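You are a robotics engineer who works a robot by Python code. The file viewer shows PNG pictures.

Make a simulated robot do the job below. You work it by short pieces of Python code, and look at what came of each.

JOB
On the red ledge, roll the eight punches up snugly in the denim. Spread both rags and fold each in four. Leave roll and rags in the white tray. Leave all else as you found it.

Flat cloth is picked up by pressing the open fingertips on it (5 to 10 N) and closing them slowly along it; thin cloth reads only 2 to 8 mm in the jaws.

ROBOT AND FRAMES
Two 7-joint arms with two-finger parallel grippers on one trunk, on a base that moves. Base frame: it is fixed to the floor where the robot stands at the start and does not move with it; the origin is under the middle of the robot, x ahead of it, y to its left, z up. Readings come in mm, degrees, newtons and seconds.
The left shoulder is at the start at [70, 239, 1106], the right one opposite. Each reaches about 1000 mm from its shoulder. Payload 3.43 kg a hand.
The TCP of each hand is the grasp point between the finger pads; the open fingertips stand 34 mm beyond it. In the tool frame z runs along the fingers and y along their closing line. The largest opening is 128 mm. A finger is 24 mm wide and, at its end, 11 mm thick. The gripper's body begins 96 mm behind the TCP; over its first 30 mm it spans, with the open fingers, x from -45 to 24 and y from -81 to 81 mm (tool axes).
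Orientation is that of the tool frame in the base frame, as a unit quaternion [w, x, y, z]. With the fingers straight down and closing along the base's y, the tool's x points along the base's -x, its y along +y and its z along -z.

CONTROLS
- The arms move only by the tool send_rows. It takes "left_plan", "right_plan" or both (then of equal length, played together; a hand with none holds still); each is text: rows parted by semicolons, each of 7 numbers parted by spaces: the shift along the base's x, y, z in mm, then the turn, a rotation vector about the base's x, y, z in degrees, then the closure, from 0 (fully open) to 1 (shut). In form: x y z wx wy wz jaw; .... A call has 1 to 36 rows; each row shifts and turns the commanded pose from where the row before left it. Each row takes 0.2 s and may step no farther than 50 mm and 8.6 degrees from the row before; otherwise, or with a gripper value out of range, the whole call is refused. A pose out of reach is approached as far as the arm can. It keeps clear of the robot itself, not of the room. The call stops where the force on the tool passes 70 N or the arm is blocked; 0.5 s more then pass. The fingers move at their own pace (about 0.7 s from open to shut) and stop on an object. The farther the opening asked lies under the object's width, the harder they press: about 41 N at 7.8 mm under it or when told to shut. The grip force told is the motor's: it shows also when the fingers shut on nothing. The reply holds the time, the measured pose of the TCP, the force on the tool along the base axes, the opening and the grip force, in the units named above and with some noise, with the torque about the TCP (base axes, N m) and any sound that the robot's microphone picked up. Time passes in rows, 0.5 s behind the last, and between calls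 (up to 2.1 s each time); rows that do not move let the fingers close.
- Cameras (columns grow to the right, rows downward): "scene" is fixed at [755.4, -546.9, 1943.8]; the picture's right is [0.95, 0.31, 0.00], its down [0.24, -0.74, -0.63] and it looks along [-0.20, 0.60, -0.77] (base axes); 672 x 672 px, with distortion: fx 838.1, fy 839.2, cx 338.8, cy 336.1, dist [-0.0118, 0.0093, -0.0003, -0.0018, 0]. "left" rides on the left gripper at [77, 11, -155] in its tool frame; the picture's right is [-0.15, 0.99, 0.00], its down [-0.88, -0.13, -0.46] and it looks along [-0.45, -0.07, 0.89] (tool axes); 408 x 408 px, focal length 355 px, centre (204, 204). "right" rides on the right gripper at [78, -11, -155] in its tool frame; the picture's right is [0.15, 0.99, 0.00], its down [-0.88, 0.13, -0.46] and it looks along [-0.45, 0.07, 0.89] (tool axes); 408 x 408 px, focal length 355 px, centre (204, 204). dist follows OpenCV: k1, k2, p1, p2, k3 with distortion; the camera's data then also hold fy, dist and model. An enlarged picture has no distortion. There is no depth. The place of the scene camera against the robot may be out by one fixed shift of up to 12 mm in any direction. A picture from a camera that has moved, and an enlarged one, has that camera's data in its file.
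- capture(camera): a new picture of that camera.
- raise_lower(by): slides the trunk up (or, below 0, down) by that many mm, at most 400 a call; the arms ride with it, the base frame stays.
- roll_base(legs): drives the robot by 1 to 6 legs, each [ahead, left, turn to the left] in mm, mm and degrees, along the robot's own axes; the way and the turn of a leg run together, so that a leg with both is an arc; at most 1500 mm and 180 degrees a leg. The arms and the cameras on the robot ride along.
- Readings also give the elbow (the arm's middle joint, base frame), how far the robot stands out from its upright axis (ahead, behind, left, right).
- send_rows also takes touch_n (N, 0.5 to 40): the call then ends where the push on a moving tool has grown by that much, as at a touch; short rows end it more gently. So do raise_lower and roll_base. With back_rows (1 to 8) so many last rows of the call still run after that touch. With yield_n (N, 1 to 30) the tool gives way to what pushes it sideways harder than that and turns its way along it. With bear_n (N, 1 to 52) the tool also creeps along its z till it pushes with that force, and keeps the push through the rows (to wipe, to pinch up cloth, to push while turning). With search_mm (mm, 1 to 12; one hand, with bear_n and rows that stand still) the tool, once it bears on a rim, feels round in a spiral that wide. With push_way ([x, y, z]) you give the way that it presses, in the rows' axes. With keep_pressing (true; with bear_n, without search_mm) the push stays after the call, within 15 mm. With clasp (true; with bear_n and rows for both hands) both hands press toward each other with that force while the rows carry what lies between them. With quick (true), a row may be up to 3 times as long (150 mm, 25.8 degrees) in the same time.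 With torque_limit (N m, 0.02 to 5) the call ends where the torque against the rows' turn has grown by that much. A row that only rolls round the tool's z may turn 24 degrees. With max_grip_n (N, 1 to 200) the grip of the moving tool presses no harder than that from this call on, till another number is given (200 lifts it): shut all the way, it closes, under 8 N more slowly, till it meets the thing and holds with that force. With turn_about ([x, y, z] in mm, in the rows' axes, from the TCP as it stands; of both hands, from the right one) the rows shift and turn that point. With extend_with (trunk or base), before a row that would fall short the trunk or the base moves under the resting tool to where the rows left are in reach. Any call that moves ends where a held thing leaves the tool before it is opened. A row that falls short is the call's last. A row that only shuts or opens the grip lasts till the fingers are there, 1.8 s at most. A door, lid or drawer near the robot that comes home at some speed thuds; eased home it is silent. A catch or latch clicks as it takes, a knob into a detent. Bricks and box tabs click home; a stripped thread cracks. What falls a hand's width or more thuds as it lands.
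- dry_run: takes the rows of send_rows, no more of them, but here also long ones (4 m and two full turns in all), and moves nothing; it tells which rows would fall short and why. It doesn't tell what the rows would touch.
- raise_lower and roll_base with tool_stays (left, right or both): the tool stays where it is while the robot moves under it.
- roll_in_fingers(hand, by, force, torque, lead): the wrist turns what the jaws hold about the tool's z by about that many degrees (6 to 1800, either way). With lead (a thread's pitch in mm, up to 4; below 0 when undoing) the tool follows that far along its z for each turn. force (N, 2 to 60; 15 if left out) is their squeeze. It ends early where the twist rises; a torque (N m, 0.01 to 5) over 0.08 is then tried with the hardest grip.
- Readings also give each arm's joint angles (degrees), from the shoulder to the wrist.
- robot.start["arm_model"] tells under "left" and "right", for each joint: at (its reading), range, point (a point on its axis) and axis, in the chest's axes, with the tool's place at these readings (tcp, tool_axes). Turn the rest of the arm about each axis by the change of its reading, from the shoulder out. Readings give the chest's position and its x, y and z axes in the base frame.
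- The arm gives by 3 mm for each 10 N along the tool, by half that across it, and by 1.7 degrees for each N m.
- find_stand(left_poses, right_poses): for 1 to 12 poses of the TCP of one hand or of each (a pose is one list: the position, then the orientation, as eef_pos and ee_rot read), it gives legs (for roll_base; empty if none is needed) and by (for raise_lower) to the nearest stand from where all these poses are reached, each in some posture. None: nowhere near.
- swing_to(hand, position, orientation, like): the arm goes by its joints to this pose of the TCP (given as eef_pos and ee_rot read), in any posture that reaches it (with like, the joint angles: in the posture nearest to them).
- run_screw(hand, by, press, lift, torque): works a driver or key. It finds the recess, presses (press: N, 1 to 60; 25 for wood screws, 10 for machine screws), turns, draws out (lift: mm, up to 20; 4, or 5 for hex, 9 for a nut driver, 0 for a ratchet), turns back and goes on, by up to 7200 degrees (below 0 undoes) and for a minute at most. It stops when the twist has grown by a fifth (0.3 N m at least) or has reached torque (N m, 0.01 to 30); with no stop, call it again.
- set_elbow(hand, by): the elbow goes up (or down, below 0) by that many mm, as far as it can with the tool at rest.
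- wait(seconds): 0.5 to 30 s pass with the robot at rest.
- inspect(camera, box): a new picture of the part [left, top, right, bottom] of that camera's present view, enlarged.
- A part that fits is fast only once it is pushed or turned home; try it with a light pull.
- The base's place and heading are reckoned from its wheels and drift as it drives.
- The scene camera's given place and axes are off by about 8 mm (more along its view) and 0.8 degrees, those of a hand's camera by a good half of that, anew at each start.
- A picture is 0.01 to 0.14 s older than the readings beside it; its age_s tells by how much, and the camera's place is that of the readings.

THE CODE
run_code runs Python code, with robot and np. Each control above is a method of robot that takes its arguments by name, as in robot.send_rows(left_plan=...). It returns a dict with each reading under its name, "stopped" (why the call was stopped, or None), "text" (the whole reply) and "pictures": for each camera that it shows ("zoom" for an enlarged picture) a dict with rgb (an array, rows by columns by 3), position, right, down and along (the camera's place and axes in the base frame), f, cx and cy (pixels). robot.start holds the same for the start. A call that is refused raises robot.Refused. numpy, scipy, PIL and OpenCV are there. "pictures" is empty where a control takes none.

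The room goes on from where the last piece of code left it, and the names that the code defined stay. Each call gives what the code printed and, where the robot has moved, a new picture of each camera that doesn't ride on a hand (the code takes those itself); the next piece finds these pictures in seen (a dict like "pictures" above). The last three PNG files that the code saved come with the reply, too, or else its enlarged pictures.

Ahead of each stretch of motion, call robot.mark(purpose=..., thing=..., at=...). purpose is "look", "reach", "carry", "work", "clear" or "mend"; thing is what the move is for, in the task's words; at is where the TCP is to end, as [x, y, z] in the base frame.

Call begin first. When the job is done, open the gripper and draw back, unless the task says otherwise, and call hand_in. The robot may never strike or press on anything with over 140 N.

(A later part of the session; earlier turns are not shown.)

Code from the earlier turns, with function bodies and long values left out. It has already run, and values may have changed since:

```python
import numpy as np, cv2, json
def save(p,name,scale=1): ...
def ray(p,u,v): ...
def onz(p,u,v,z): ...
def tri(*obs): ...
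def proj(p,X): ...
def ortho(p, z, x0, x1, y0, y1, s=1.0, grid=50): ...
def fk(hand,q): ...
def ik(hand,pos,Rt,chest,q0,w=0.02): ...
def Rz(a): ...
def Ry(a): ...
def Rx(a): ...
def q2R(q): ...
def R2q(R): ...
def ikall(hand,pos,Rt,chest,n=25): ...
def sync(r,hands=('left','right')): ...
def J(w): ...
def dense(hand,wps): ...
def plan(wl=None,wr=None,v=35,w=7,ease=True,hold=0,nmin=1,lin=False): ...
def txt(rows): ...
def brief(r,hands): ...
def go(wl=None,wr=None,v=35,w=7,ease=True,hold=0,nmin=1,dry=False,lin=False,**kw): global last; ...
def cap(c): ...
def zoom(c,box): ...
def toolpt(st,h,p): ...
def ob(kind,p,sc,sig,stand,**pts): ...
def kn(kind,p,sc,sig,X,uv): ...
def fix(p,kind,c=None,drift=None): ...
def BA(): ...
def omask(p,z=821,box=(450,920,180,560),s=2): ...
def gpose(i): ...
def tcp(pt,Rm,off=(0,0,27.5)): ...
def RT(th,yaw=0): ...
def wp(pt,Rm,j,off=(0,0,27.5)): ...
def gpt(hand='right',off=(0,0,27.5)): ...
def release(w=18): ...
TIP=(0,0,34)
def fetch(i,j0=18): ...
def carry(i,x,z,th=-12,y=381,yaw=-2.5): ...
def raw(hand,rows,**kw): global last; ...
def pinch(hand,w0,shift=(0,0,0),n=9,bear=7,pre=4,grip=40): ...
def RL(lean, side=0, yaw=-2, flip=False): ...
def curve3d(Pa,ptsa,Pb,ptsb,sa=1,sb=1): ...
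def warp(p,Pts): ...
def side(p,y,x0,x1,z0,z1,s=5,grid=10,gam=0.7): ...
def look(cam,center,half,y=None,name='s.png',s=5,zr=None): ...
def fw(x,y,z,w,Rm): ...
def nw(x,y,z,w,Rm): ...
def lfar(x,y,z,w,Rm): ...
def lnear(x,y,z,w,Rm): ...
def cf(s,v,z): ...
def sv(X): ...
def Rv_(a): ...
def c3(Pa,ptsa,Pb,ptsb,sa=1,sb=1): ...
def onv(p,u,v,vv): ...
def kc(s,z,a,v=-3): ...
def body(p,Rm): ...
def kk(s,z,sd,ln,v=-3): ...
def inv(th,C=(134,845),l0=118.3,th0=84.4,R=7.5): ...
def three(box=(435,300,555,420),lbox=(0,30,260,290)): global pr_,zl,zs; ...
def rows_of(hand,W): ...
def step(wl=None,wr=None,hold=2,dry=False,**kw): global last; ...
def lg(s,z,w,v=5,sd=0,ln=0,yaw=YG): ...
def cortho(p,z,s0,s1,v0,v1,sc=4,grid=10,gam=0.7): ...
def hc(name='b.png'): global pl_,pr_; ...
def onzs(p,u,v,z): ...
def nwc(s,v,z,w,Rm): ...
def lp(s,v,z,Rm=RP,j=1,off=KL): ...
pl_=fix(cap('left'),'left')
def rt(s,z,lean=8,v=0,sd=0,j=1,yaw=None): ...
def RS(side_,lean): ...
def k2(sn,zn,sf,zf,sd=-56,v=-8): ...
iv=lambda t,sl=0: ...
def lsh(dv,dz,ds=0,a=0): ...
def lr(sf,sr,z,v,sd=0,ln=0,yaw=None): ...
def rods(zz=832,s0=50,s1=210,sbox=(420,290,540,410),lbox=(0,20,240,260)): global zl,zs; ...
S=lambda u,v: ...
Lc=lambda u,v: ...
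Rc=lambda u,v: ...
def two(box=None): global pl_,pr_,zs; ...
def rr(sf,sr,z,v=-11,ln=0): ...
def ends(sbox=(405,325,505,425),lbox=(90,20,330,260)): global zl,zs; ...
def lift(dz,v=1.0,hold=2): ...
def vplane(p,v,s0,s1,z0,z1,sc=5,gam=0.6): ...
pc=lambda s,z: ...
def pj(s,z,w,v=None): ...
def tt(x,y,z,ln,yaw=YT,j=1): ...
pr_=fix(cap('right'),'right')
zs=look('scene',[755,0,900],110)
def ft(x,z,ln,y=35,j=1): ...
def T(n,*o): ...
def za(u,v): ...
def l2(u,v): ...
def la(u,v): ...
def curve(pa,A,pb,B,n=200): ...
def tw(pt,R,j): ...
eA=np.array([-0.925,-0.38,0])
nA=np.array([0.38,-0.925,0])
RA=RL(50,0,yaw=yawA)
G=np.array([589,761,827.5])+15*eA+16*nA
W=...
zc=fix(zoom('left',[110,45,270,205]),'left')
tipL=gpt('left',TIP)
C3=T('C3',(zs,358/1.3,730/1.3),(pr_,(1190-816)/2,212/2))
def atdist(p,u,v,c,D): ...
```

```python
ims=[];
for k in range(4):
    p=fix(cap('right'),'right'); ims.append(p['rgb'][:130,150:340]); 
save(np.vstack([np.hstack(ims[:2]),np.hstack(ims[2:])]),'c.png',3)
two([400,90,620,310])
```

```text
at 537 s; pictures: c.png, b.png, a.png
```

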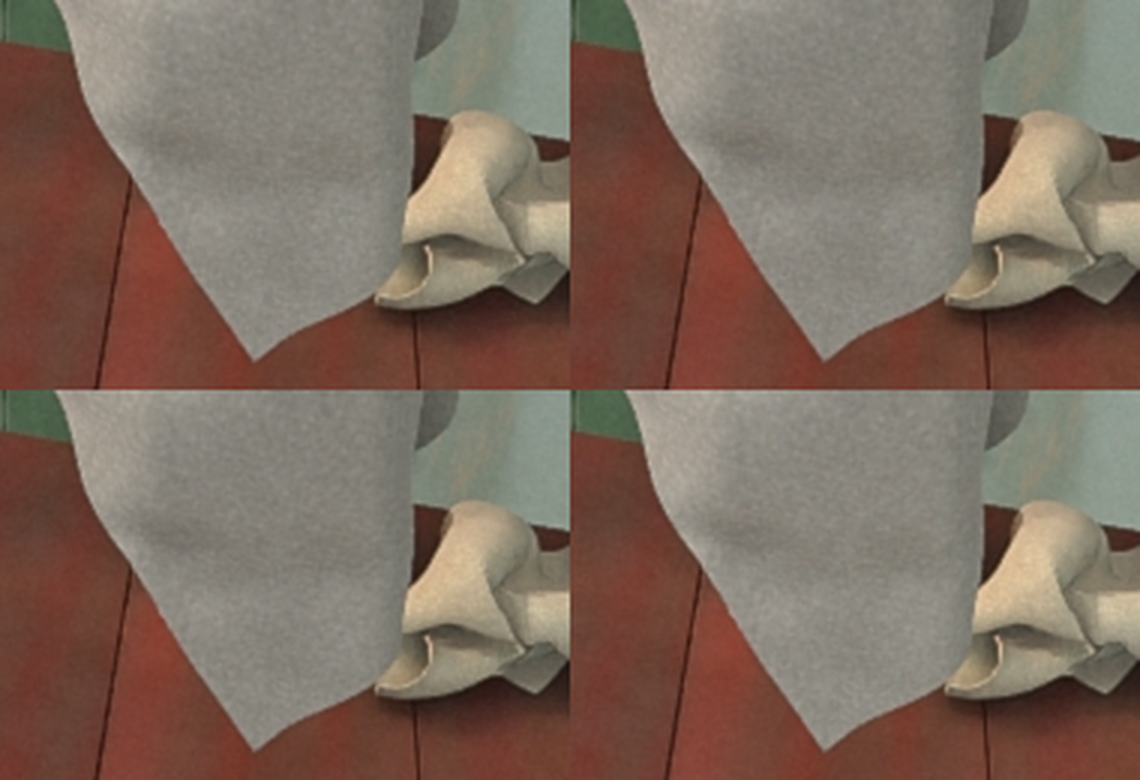

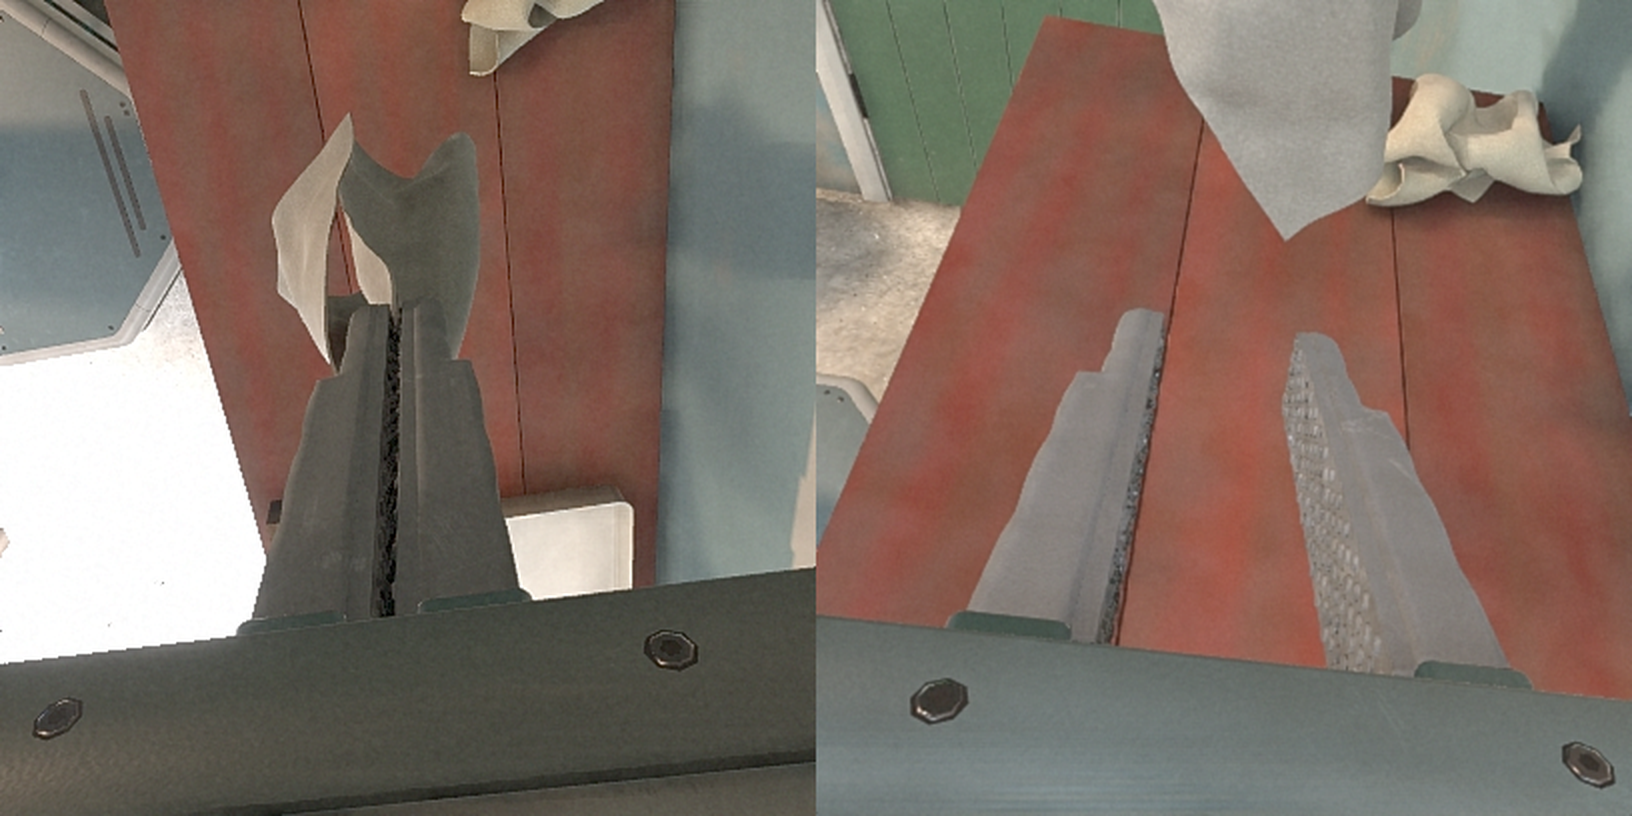

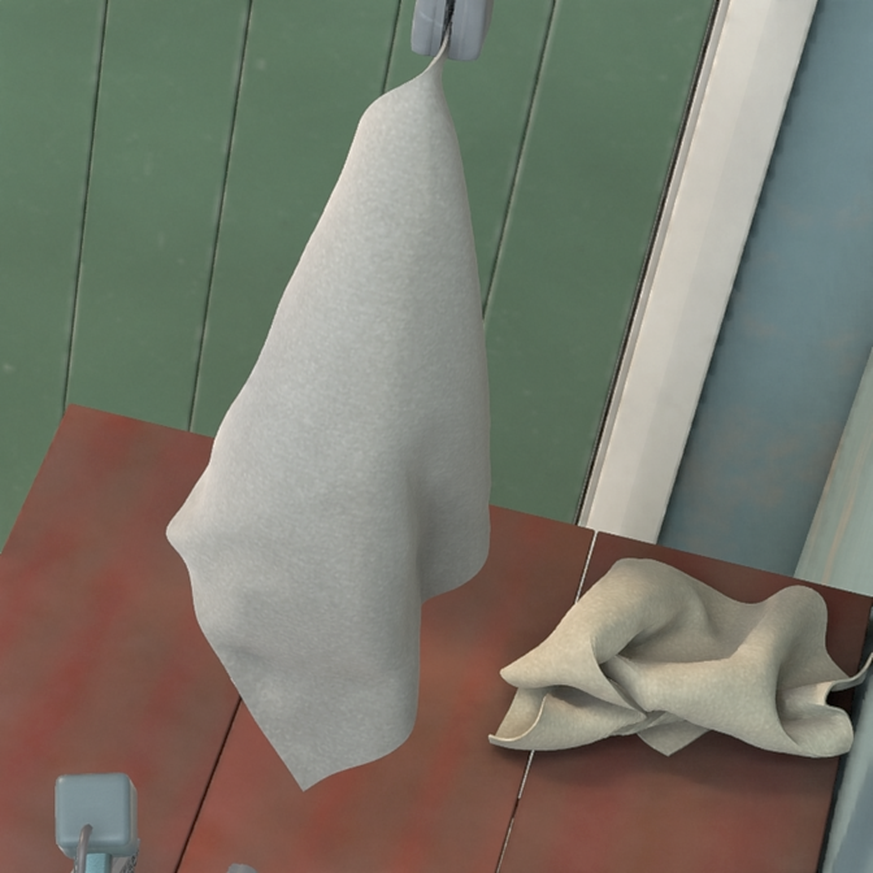

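```python
robot.mark(purpose='reach',thing='grey rag (second corner)',at=[690,440,935])
WL=[tw([672,508,1220],RL(2,0,yaw=50),1),tw([686,494,1220],RL(0,0,yaw=110),1),tw([697,483,1215],RL(0,0,yaw=165),1),tw([700,480,1200],RL(0,0,yaw=179),1),tw([700,480,1178],RL(0,0,yaw=180),1)]
WR=[tw([636,318,974],RL(0,62,yaw=-10),J(36)),tw([630,330,972],RL(0,65,yaw=-22),J(38)),tw([625,348,968],RL(0,68,yaw=-35),J(40)),tw([625,356,966],RL(0,70,yaw=-39),J(40)),tw([625,360,965],RL(0,70,yaw=-40),J(40))]
go(wl=WL,wr=WR,v=12,w=8,dry=True)
```

```text
26 rows: every row is in reach
at 537 s; pictures: scene
```

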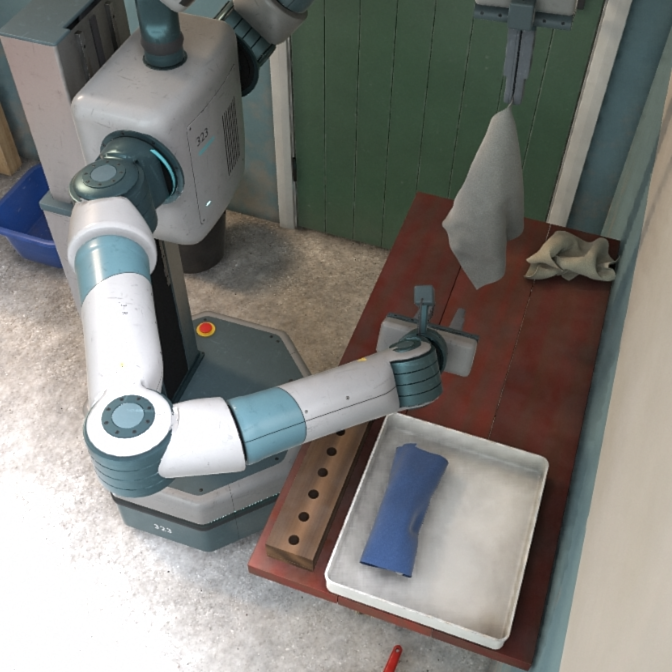

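```python
a=robot.capture(camera='right'); b=robot.capture(camera='scene')
pa=fix(a['pictures']['right'],'right');pb=fix(b['pictures']['scene'],'scene');print(a.get('clock'),b.get('clock'),pa.get('age_s'),pb.get('age_s'))
save(np.hstack([cv2.resize(pa['rgb'][:160,150:310],None,fx=4,fy=4,interpolation=cv2.INTER_CUBIC),cv2.resize(pb['rgb'][220:300,440:520],None,fx=8,fy=8,interpolation=cv2.INTER_CUBIC)]),'a.png',1)
```

```text
None None 0.035 0.074
at 537 s; pictures: a.png
```

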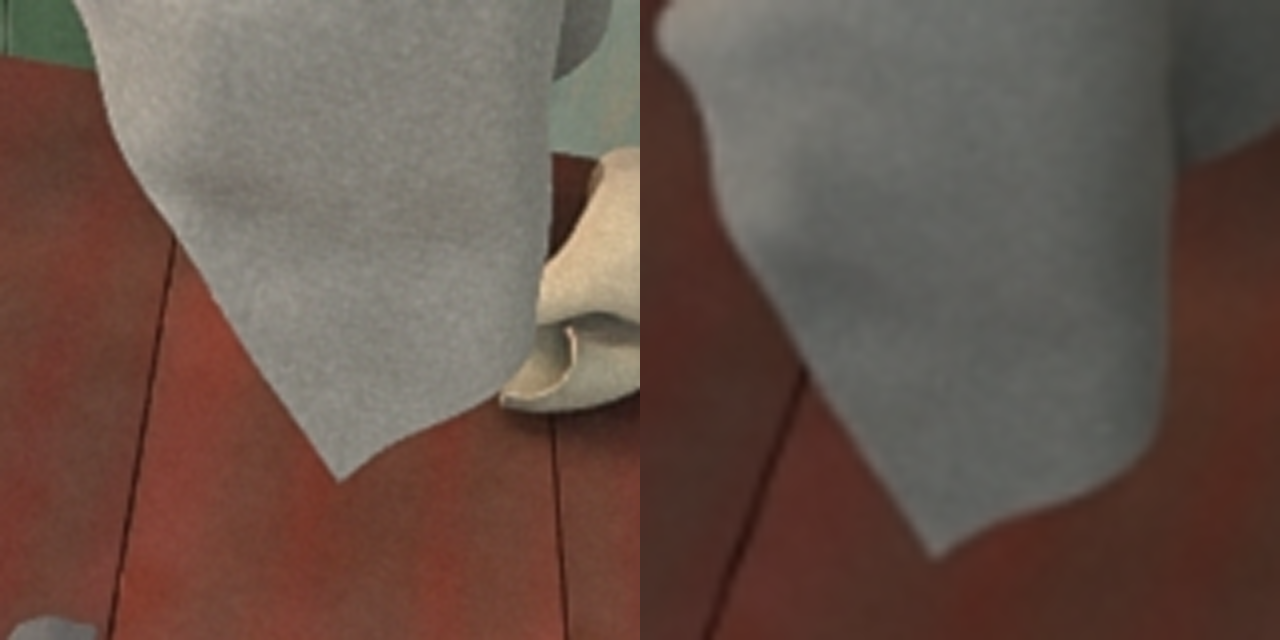

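```python
C3=T('C3',(pa,150+340/4,482/4),(pb,440+(936-640)/8,220+560/8)); print(np.linalg.norm(C3-tipL))
for y in (470,490,510):
    o,d=ray(pa,150+340/4,482/4);P=o+d*(y-o[1])/d[1];o,d=ray(pb,440+(936-640)/8,220+560/8);Q=o+d*(y-o[1])/d[1];print(P,Q,np.linalg.norm(P-tipL))
```

```text
C3 [670.9 444.6 897. ] [0.6, 0.6]
331.862068359618
[674.9 470.  874.4] [668.9 470.  869.2] 349.4704733373508
[678.3 490.  856. ] [667.2 490.  848. ] 365.67369371573625
[681.7 510.  837.6] [665.5 510.  826.8] 383.1542267348167
at 537 s; pictures: none, as the robot has not moved
```

```python
WL=[tw([672,508,1210],RL(2,0,yaw=50),1),tw([686,494,1198],RL(0,0,yaw=110),1),tw([697,483,1186],RL(0,0,yaw=165),1),tw([700,480,1170],RL(0,0,yaw=179),1),tw([700,480,1140],RL(0,0,yaw=180),1)]
WR=[tw([636,318,965],RL(0,62,yaw=-10),J(36)),tw([630,330,955],RL(0,65,yaw=-22),J(38)),tw([625,348,945],RL(0,68,yaw=-35),J(40)),tw([625,356,942],RL(0,70,yaw=-39),J(40)),tw([625,360,940],RL(0,70,yaw=-40),J(40))]
go(wl=WL,wr=WR,v=12,w=8,hold=3)
two([420,130,620,330])
```

```text
t=543.8 stopped=None
 left pos [ 700.2  480.8 1173.4] err [ 0.2  0.8 -0.6] [-0.1  0.2  0.1] F [-0.2, 0.9, 0.0] T [-0.18, -0.05, -0.04] w 1.7 g 41.6 q [ 133    5 -119   66  139  -90  140] el [461.0, 725.0, 1390.0]
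 right pos [604.6 335.8 951.6] err [ 0.1  0.3 -0. ] [ 0.  -0.1 -0.1] F [0.6, -3.3, 0.8] T [0.13, 0.15, 0.47] w 38.1 g 0.0 q [  70   67  -82  140 -150   29   52] el [328.0, -145.0, 1045.0]
 left joints allow a turn about the tool's z of: [320.0, -40.0] | right joints allow a turn about the tool's z of: [200.0, -240.0]
at 547 s; pictures: scene, b.png, a.png
```

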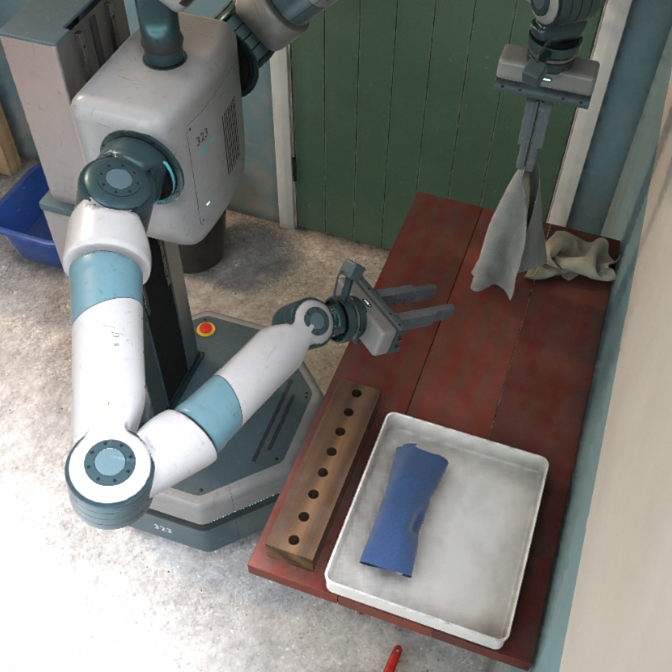

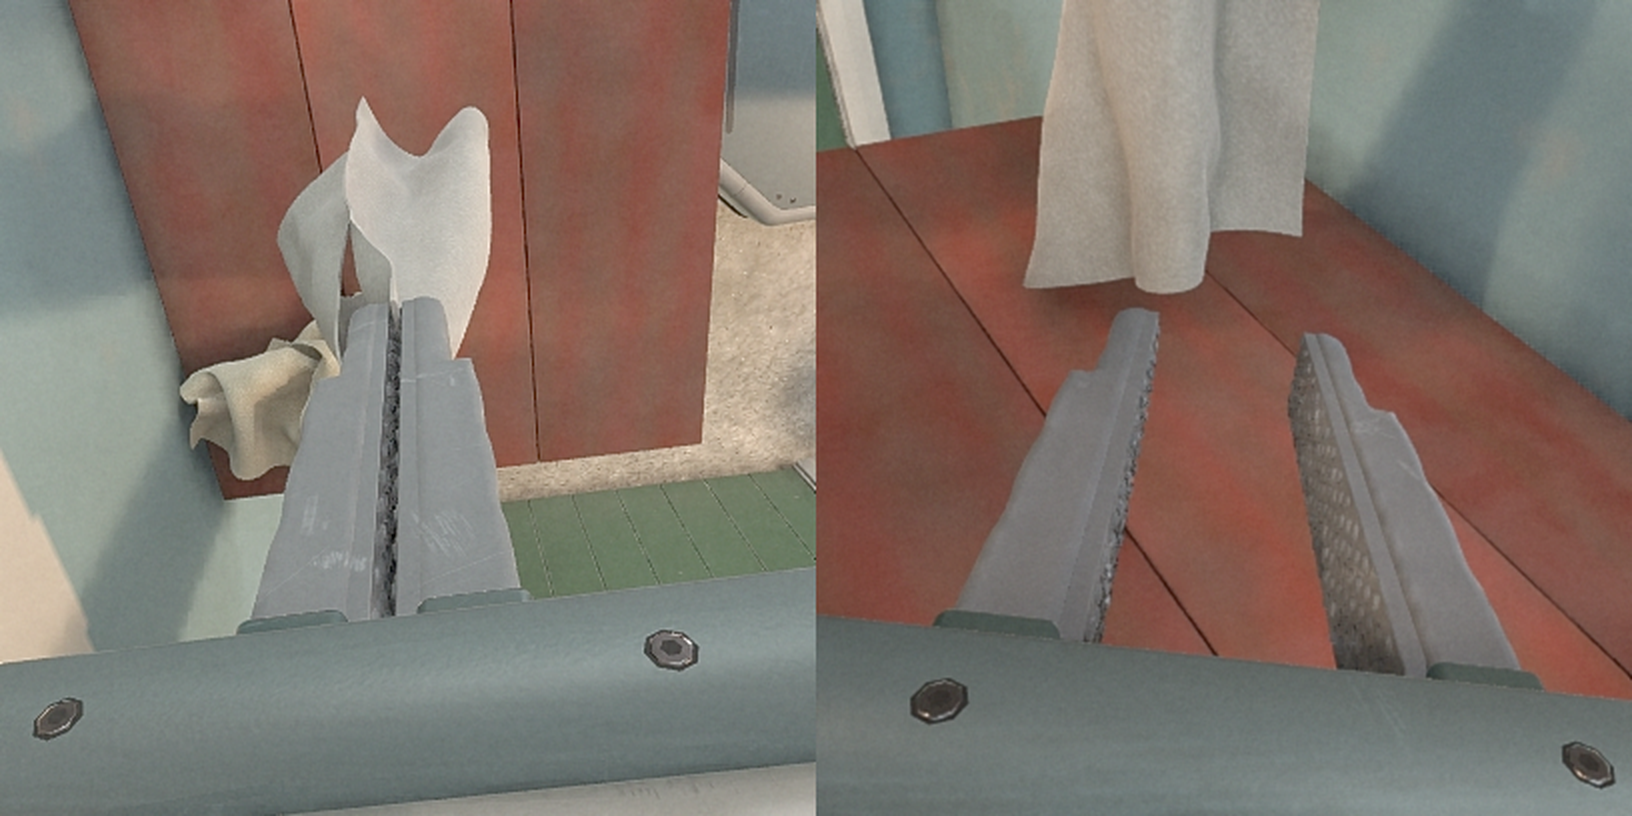

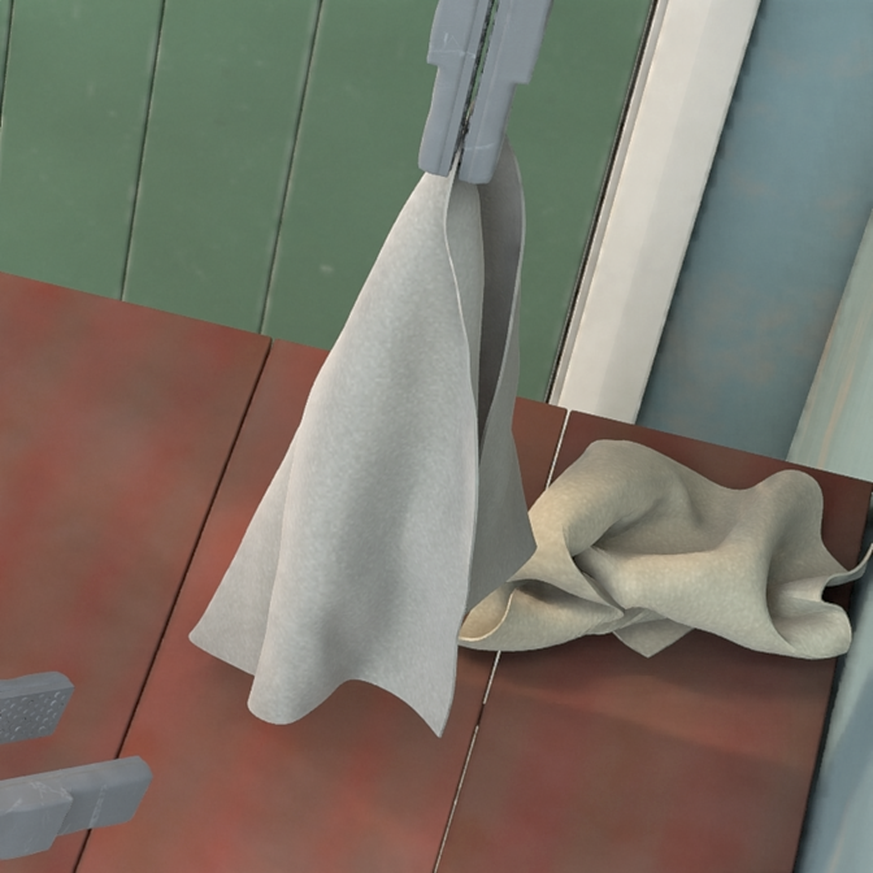

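```python
tipL=gpt('left',TIP)
def pl2(u,v): return (pl_,u/2,v/2)
def pr2(u,v): return (pr_,(u-816)/2,v/2)
def zs2(u,v): return (zs,u/1.3,v/1.3)
C4=T('C4',pl2(363,96),pr2(1301,236),zs2(440,737));T('C4 lr',pl2(363,96),pr2(1301,236));print(np.linalg.norm(C4-tipL))
C3=T('C3',pr2(1024,287),zs2(190,637));print(np.linalg.norm(C3-tipL))
T('valley',pl2(420,156),pr2(1225,231),zs2(358,680))
T('bulge',pl2(475,107),pr2(1170,293),zs2(275,723))
o,d=ray(*pr2(1312,80));
for v in (400,500,600):
    pass
e=curve(pr2,[(1301,236),(1305,180),(1312,90),(1319,0)],zs2,[(440,737),(452,680),(468,580),(476,480),(470,380),(452,270),(452,180)])
hc('b.png')
```

```text
C4 [729.9 433.4 908. ] [15.2, 1.5, 16.3]
C4 lr [716.5 427.7 915.4] [3.2, 3.2]
238.52746973971742
C3 [636.6 514.1 853.1] [2.5, 2.5]
295.772590078338
valley [701.5 462.3 902. ] [13.6, 6.3, 8.5]
bulge [668.9 445.8 887.8] [15.1, 1.0, 14.4]
   [746. 449. 894.] [1.0, 1.0]
   [745. 454. 920.] [0.2, 0.2]
   [742. 460. 958.] [0.0, 0.0]
   [739. 463. 991.] [0.1, 0.1]
len 98.20158015499064
at 550 s; pictures: b.png
```

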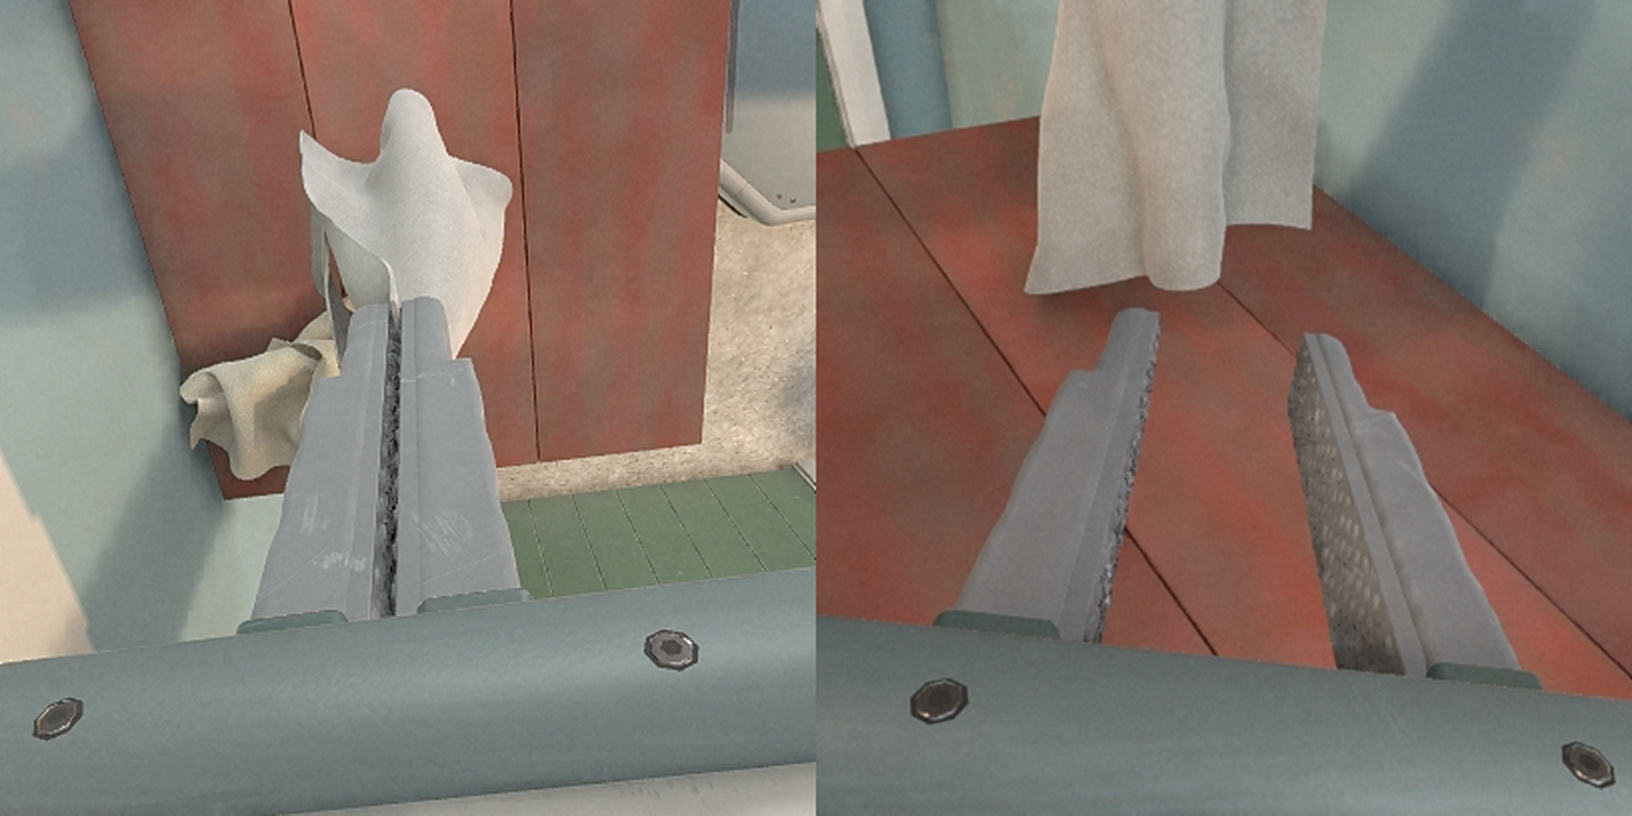

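```python
robot.wait(seconds=8)
ims=[]
for k in range(6):
    robot.wait(seconds=0.5)
    p=fix(cap('left'),'left'); ims.append(p['rgb'][30:190,130:280])
save(np.vstack([np.hstack(ims[:3]),np.hstack(ims[3:])]),'c.png',3)
```

```text
at 565 s; pictures: scene, c.png
```

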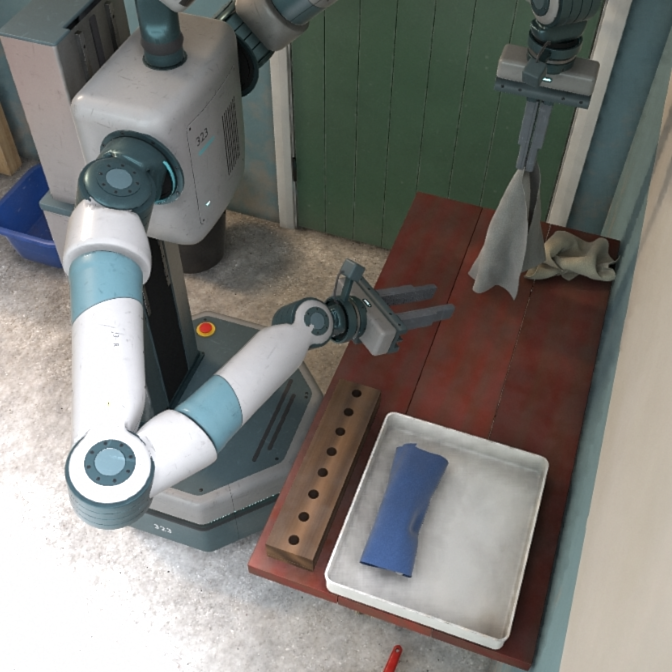

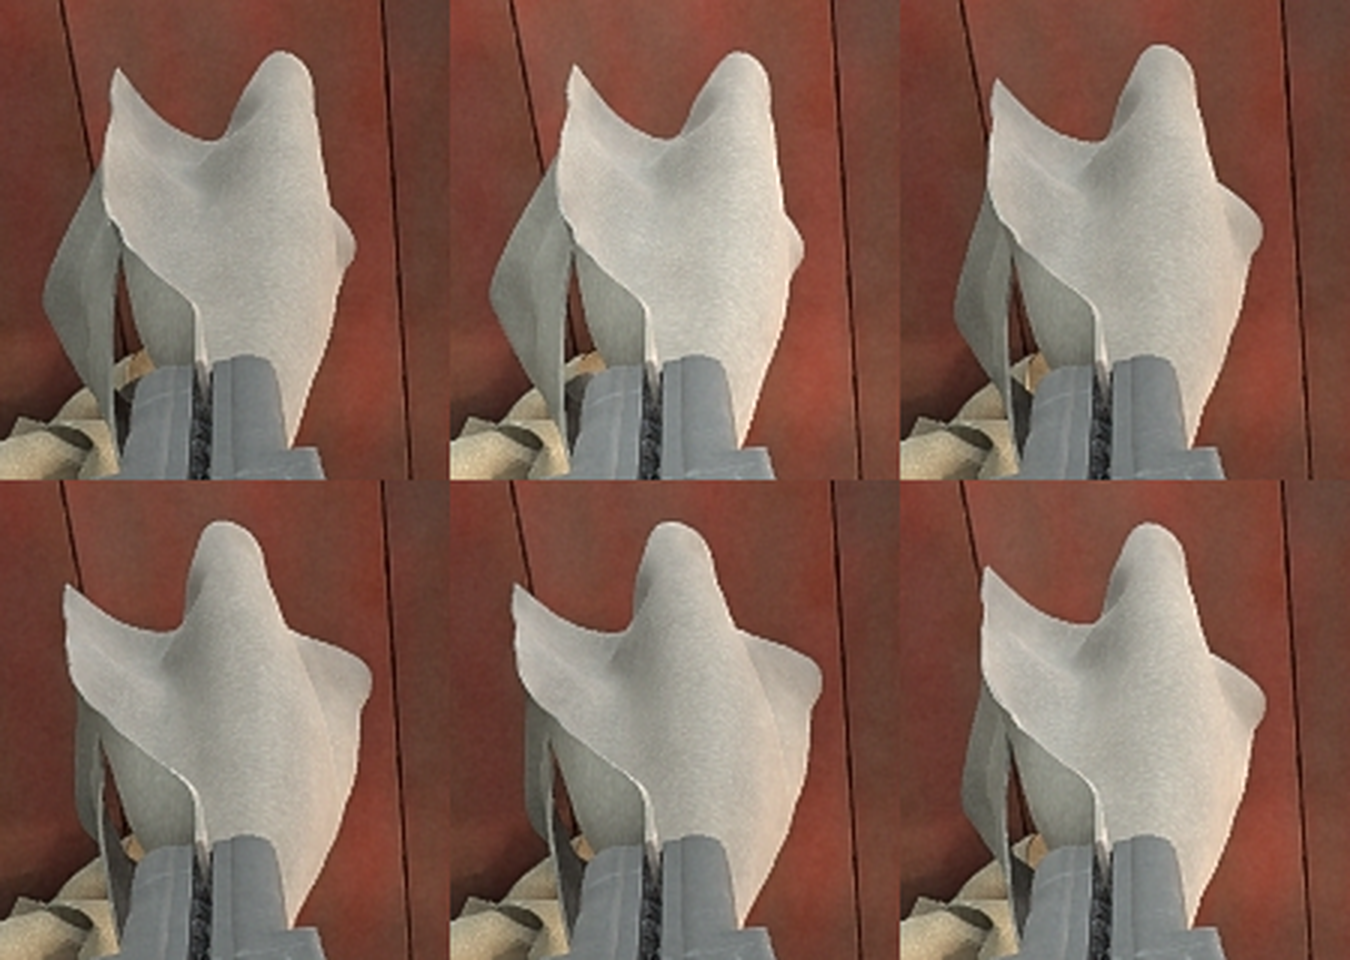

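```python
WL=[tw([690,480,1140],RL(0,0,yaw=165),1),tw([680,480,1140],RL(0,0,yaw=150),1),tw([670,480,1140],RL(0,0,yaw=135),1)]
WR=[tw([640,362,932],RL(0,73,yaw=-26),J(42)),tw([656,368,924],RL(0,76,yaw=-12),J(44)),tw([672,376,917],RL(0,78,yaw=2),J(46))]
go(wl=WL,wr=WR,v=12,w=3.5,hold=3)
def series(n=4,bl=(100,20,300,200),br=(100,20,300,200),s=2.2):
    global SL,SR
    SL=[];SR=[]
    for k in range(n):
        robot.wait(seconds=0.5)
        SL.append(fix(cap('left'),'left'));SR.append(fix(cap('right'),'right'))
    f=lambda S,b:np.hstack([(255*(p['rgb'][b[1]:b[3],b[0]:b[2]]/255.)**0.8).astype(np.uint8) for p in S])
    save(np.vstack([f(SL,bl),f(SR,br)]),'c.png',s)
series(4,s=2)
```

```text
t=569.5 stopped=None
 left pos [ 670.4  480.5 1173.4] err [ 0.4  0.5 -0.6] [0.4 0.3 0.5] F [0.0, 1.2, -0.7] T [-0.22, -0.01, 0.01] w 1.7 g 39.9 q [ 132    9 -111   74  133  -92  103] el [465.0, 751.0, 1383.0]
 right pos [673.2 343.2 924.1] err [0.  0.4 0. ] [ 0.1  0.  -0.1] F [0.0, -4.7, 1.0] T [0.04, 0.01, 0.01] w 43.9 g 0.0 q [ 109   42 -144   96 -148  -52   47] el [461.0, -35.0, 1190.0]
 left joints allow a turn about the tool's z of: [280.0, -90.0] | right joints allow a turn about the tool's z of: [120.0, -230.0]
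at 575 s; pictures: scene, c.png
```

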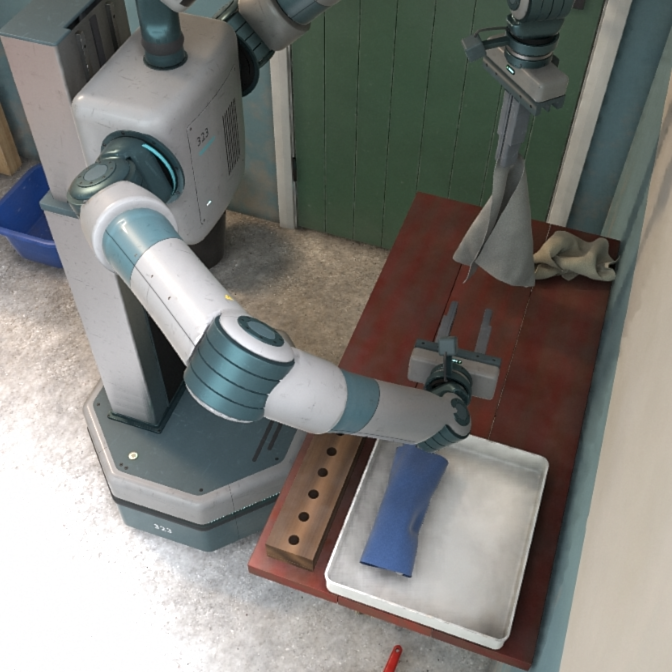

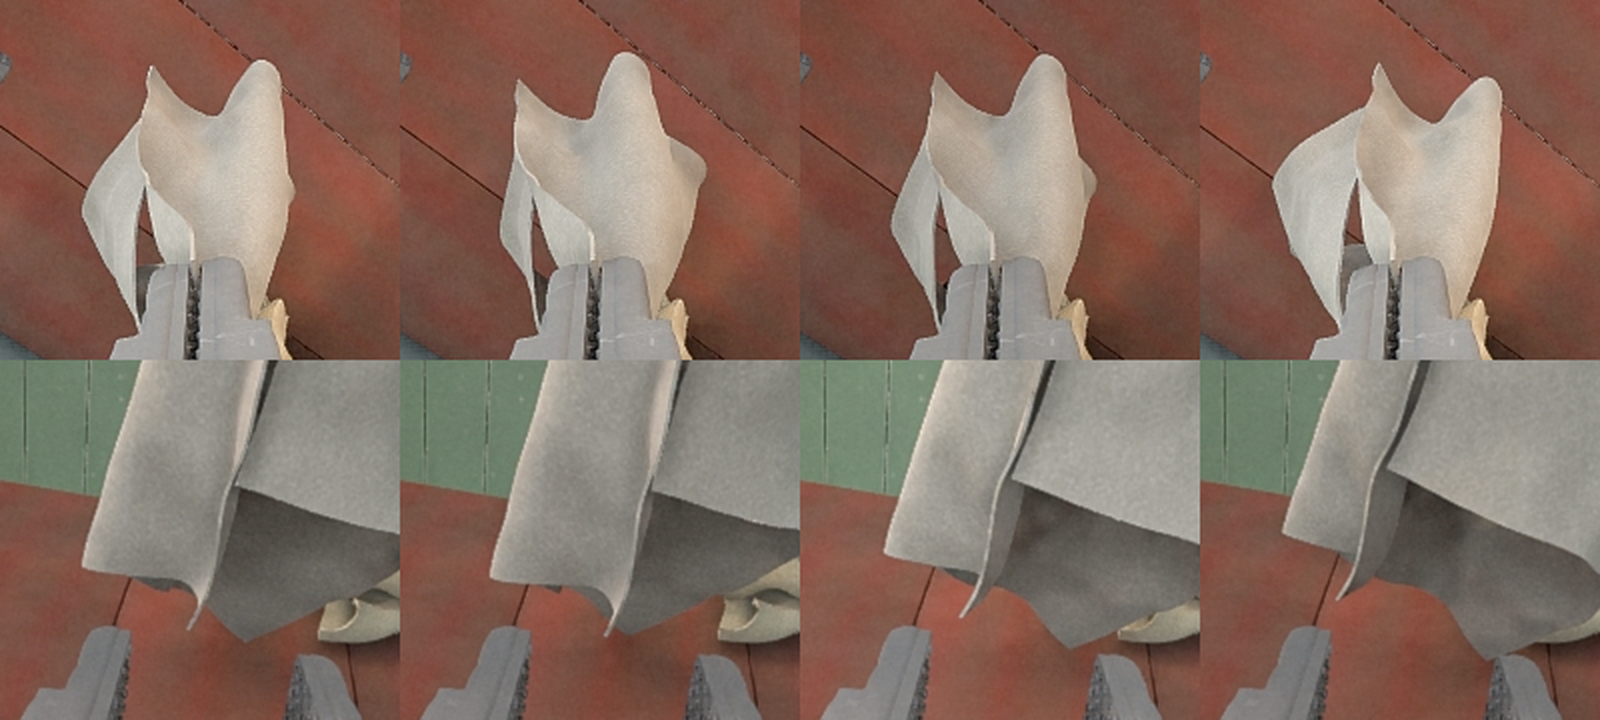

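```python
tipL=gpt('left',TIP)
C4=T('C4',(SL[0],172.7,54.8),(SR[0],187,150));print(np.linalg.norm(C4-tipL))
for u,v in ((151,66),(118,78),(135,71),(178,63)): print(atdist(SL[0],100+u/2,20+v/2,tipL,np.linalg.norm(C4-tipL)))
T('edge',(SL[0],100+137/2,20+140/2),(SR[0],100+215/2,20+(510-360)/2))
T('valley',(SL[0],100+208/2,20+117/2),(SR[0],100+165/2,20+(572-360)/2))
print(gpt('right',TIP))
```

```text
C4 [657.6 432.8 902.3] [0.6, 0.6]
242.65865154023047
[653.5 434.1 902.3]
[669.3 423.1 904.1]
[660.9 428.5 903. ]
[643.4 445.2 901.3]
edge [674.9 448.2 940.1] [8.5, 8.5]
valley [653.6 475.4 899.4] [2.8, 2.8]
[672. 376. 917.]
at 575 s; pictures: none, as the robot has not moved
```

```python
RR=RL(0,78,yaw=-2)
go(wr=[tw([664,410,916],RR,J(46)),tw([663,456,914],RR,J(40))],v=16)
raw('right',[[0,0,0,0,0,0,J(w)] for w in (30,22,16,13,13,13,13,8)]+[[0,0,0,0,0,0,1]]*2,max_grip_n=40)
two([430,200,570,340])
```

```text
t=577.1 stopped=None
 right pos [661.5 423.3 921.1] err [-0.3  0.5  0. ] [ 0.2  0.3 -0.2] F [0.8, -5.0, 0.7] T [0.1, 0.05, 0.21] w 41.1 g 0.0 q [ 105   39 -136  104 -139  -37   41] el [479.0, -17.0, 1176.0]
 right joints allow a turn about the tool's z of: [140.0, -230.0]
t=580.1 stopped=None
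 right pos [662.  423.5 921.3] err [0. 0. 0.] [0. 0. 0.] F [0.4, -4.9, 0.8] T [0.08, 0.03, 0.14] w 2.0 g 40.7 q [ 105   39 -136  104 -139  -37   40] el [479.0, -17.0, 1176.0]
 right joints allow a turn about the tool's z of: [140.0, -230.0]
at 582 s; pictures: scene, b.png, a.png
```

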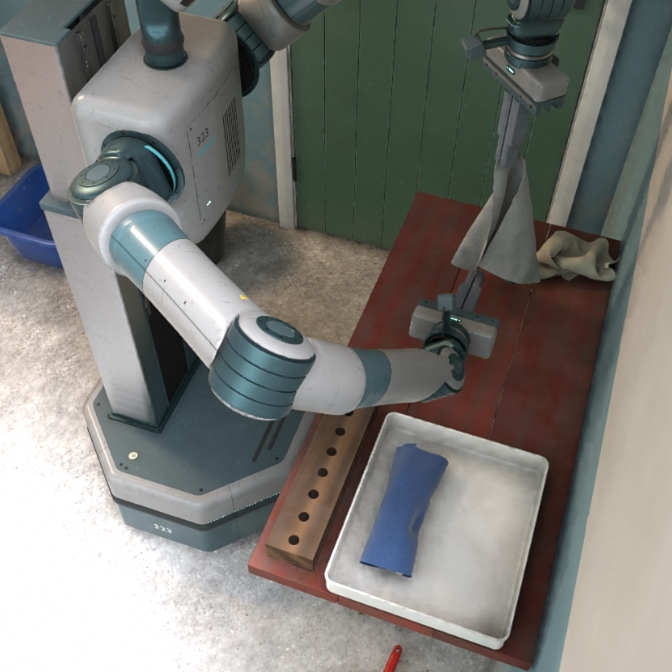

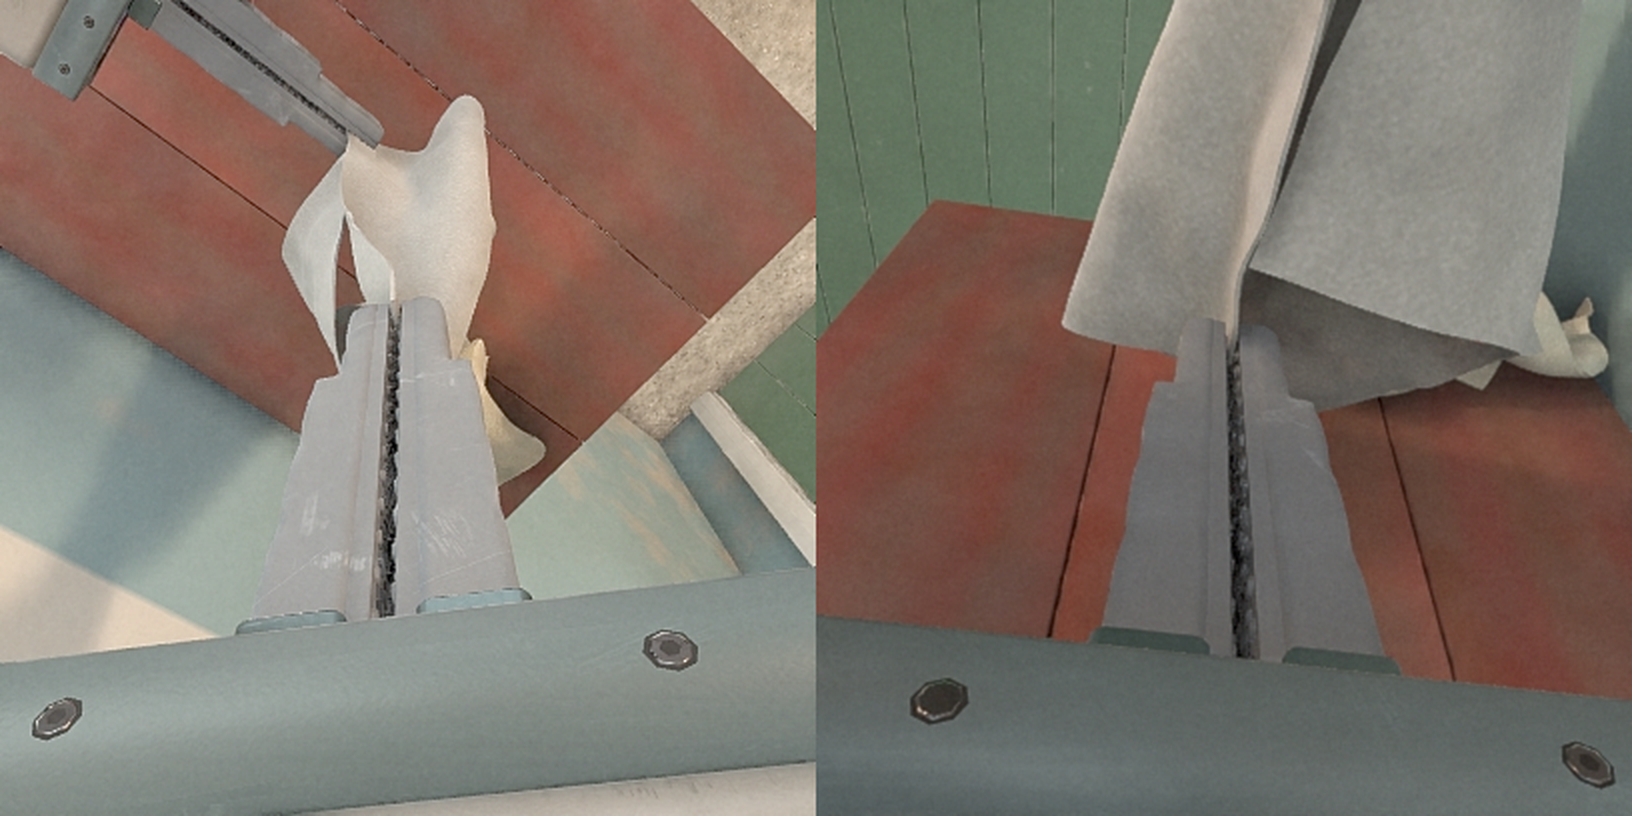

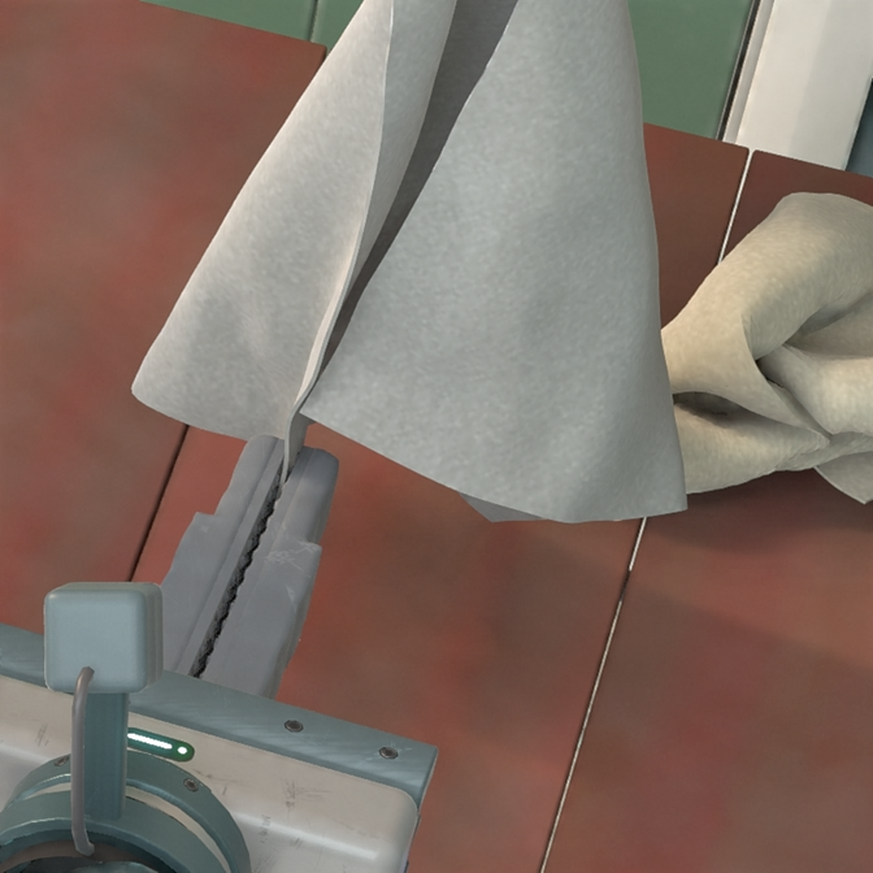

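```python
def spreadpath(n=4):
    WL=[];WR=[]
    L0=np.array([670,480,1140.]);R0=np.array([663,456,914.])
    m0=(L0+R0)/2;m1=np.array([785,402,1092.])
    for k in range(1,n+1):
        s=k/n;a=np.radians(6+(90-6)*s);D=227-3*np.sin(np.pi*s)-1*s
        m=m0+(m1-m0)*s+[0,0,10*np.sin(np.pi*s)];d=np.array([0.03*(1-s),np.sin(a),np.cos(a)])*D/2
        WL.append(tw(m+d,Rx(-78*s)@RL(0,0,yaw=135+45*min(1,s*1.3)),1));WR.append(tw(m-d,RL(0,78-75*s,yaw=-2*(1-s)),1))
    return WL,WR
WL,WR=spreadpath()
go(wl=WL,wr=WR,v=22,w=5,dry=True)
def laypath(pts,yl=515,yr=289):
    WL=[tw([x,yl,z+dz],Rx(-t)@RL(0,0,yaw=180),1) for x,z,t,ln,dz in pts];WR=[tw([x,yr,z],RL(ln,3,yaw=0),1) for x,z,t,ln,dz in pts]
    return WL,WR
LP=[(776,1066,78,3,0),(720,1012,77,6,0),(650,945,75,9,1),(590,888,73,12,3),(545,850,71,12,6),(520,834,70,12,8)]
a,b=laypath(LP)
pl=plan(WL+a,WR+b,v=45,w=8);print(len(pl['left'][0]))
print(robot.dry_run(left_plan=txt(pl['left'][0]),right_plan=txt(pl['right'][0]))['text'])
```

```text
21 rows: right hand would fall short: row 7, 8, 9, 10, 11, 12, 13, 14, 15, 16, 17, 18, 19, 20, 21 (row 7: joint 3, 5 at its end (1 is at the shoulder); short by 5.0 mm and 2.0 degrees; another posture of the arm reaches the last pose; with extend_with the robot looks for a place from which the rows are in reach)
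22
right hand would fall short: row 5, 6, 7, 8, 9, 10, 11, 12, 13 (row 5: joint 3, 5 at its end (1 is at the shoulder); short by 17.0 mm and 4.0 degrees; another posture of the arm reaches the last pose; with extend_with the robot looks for a place from which the rows are in reach)
at 582 s; pictures: scene
```

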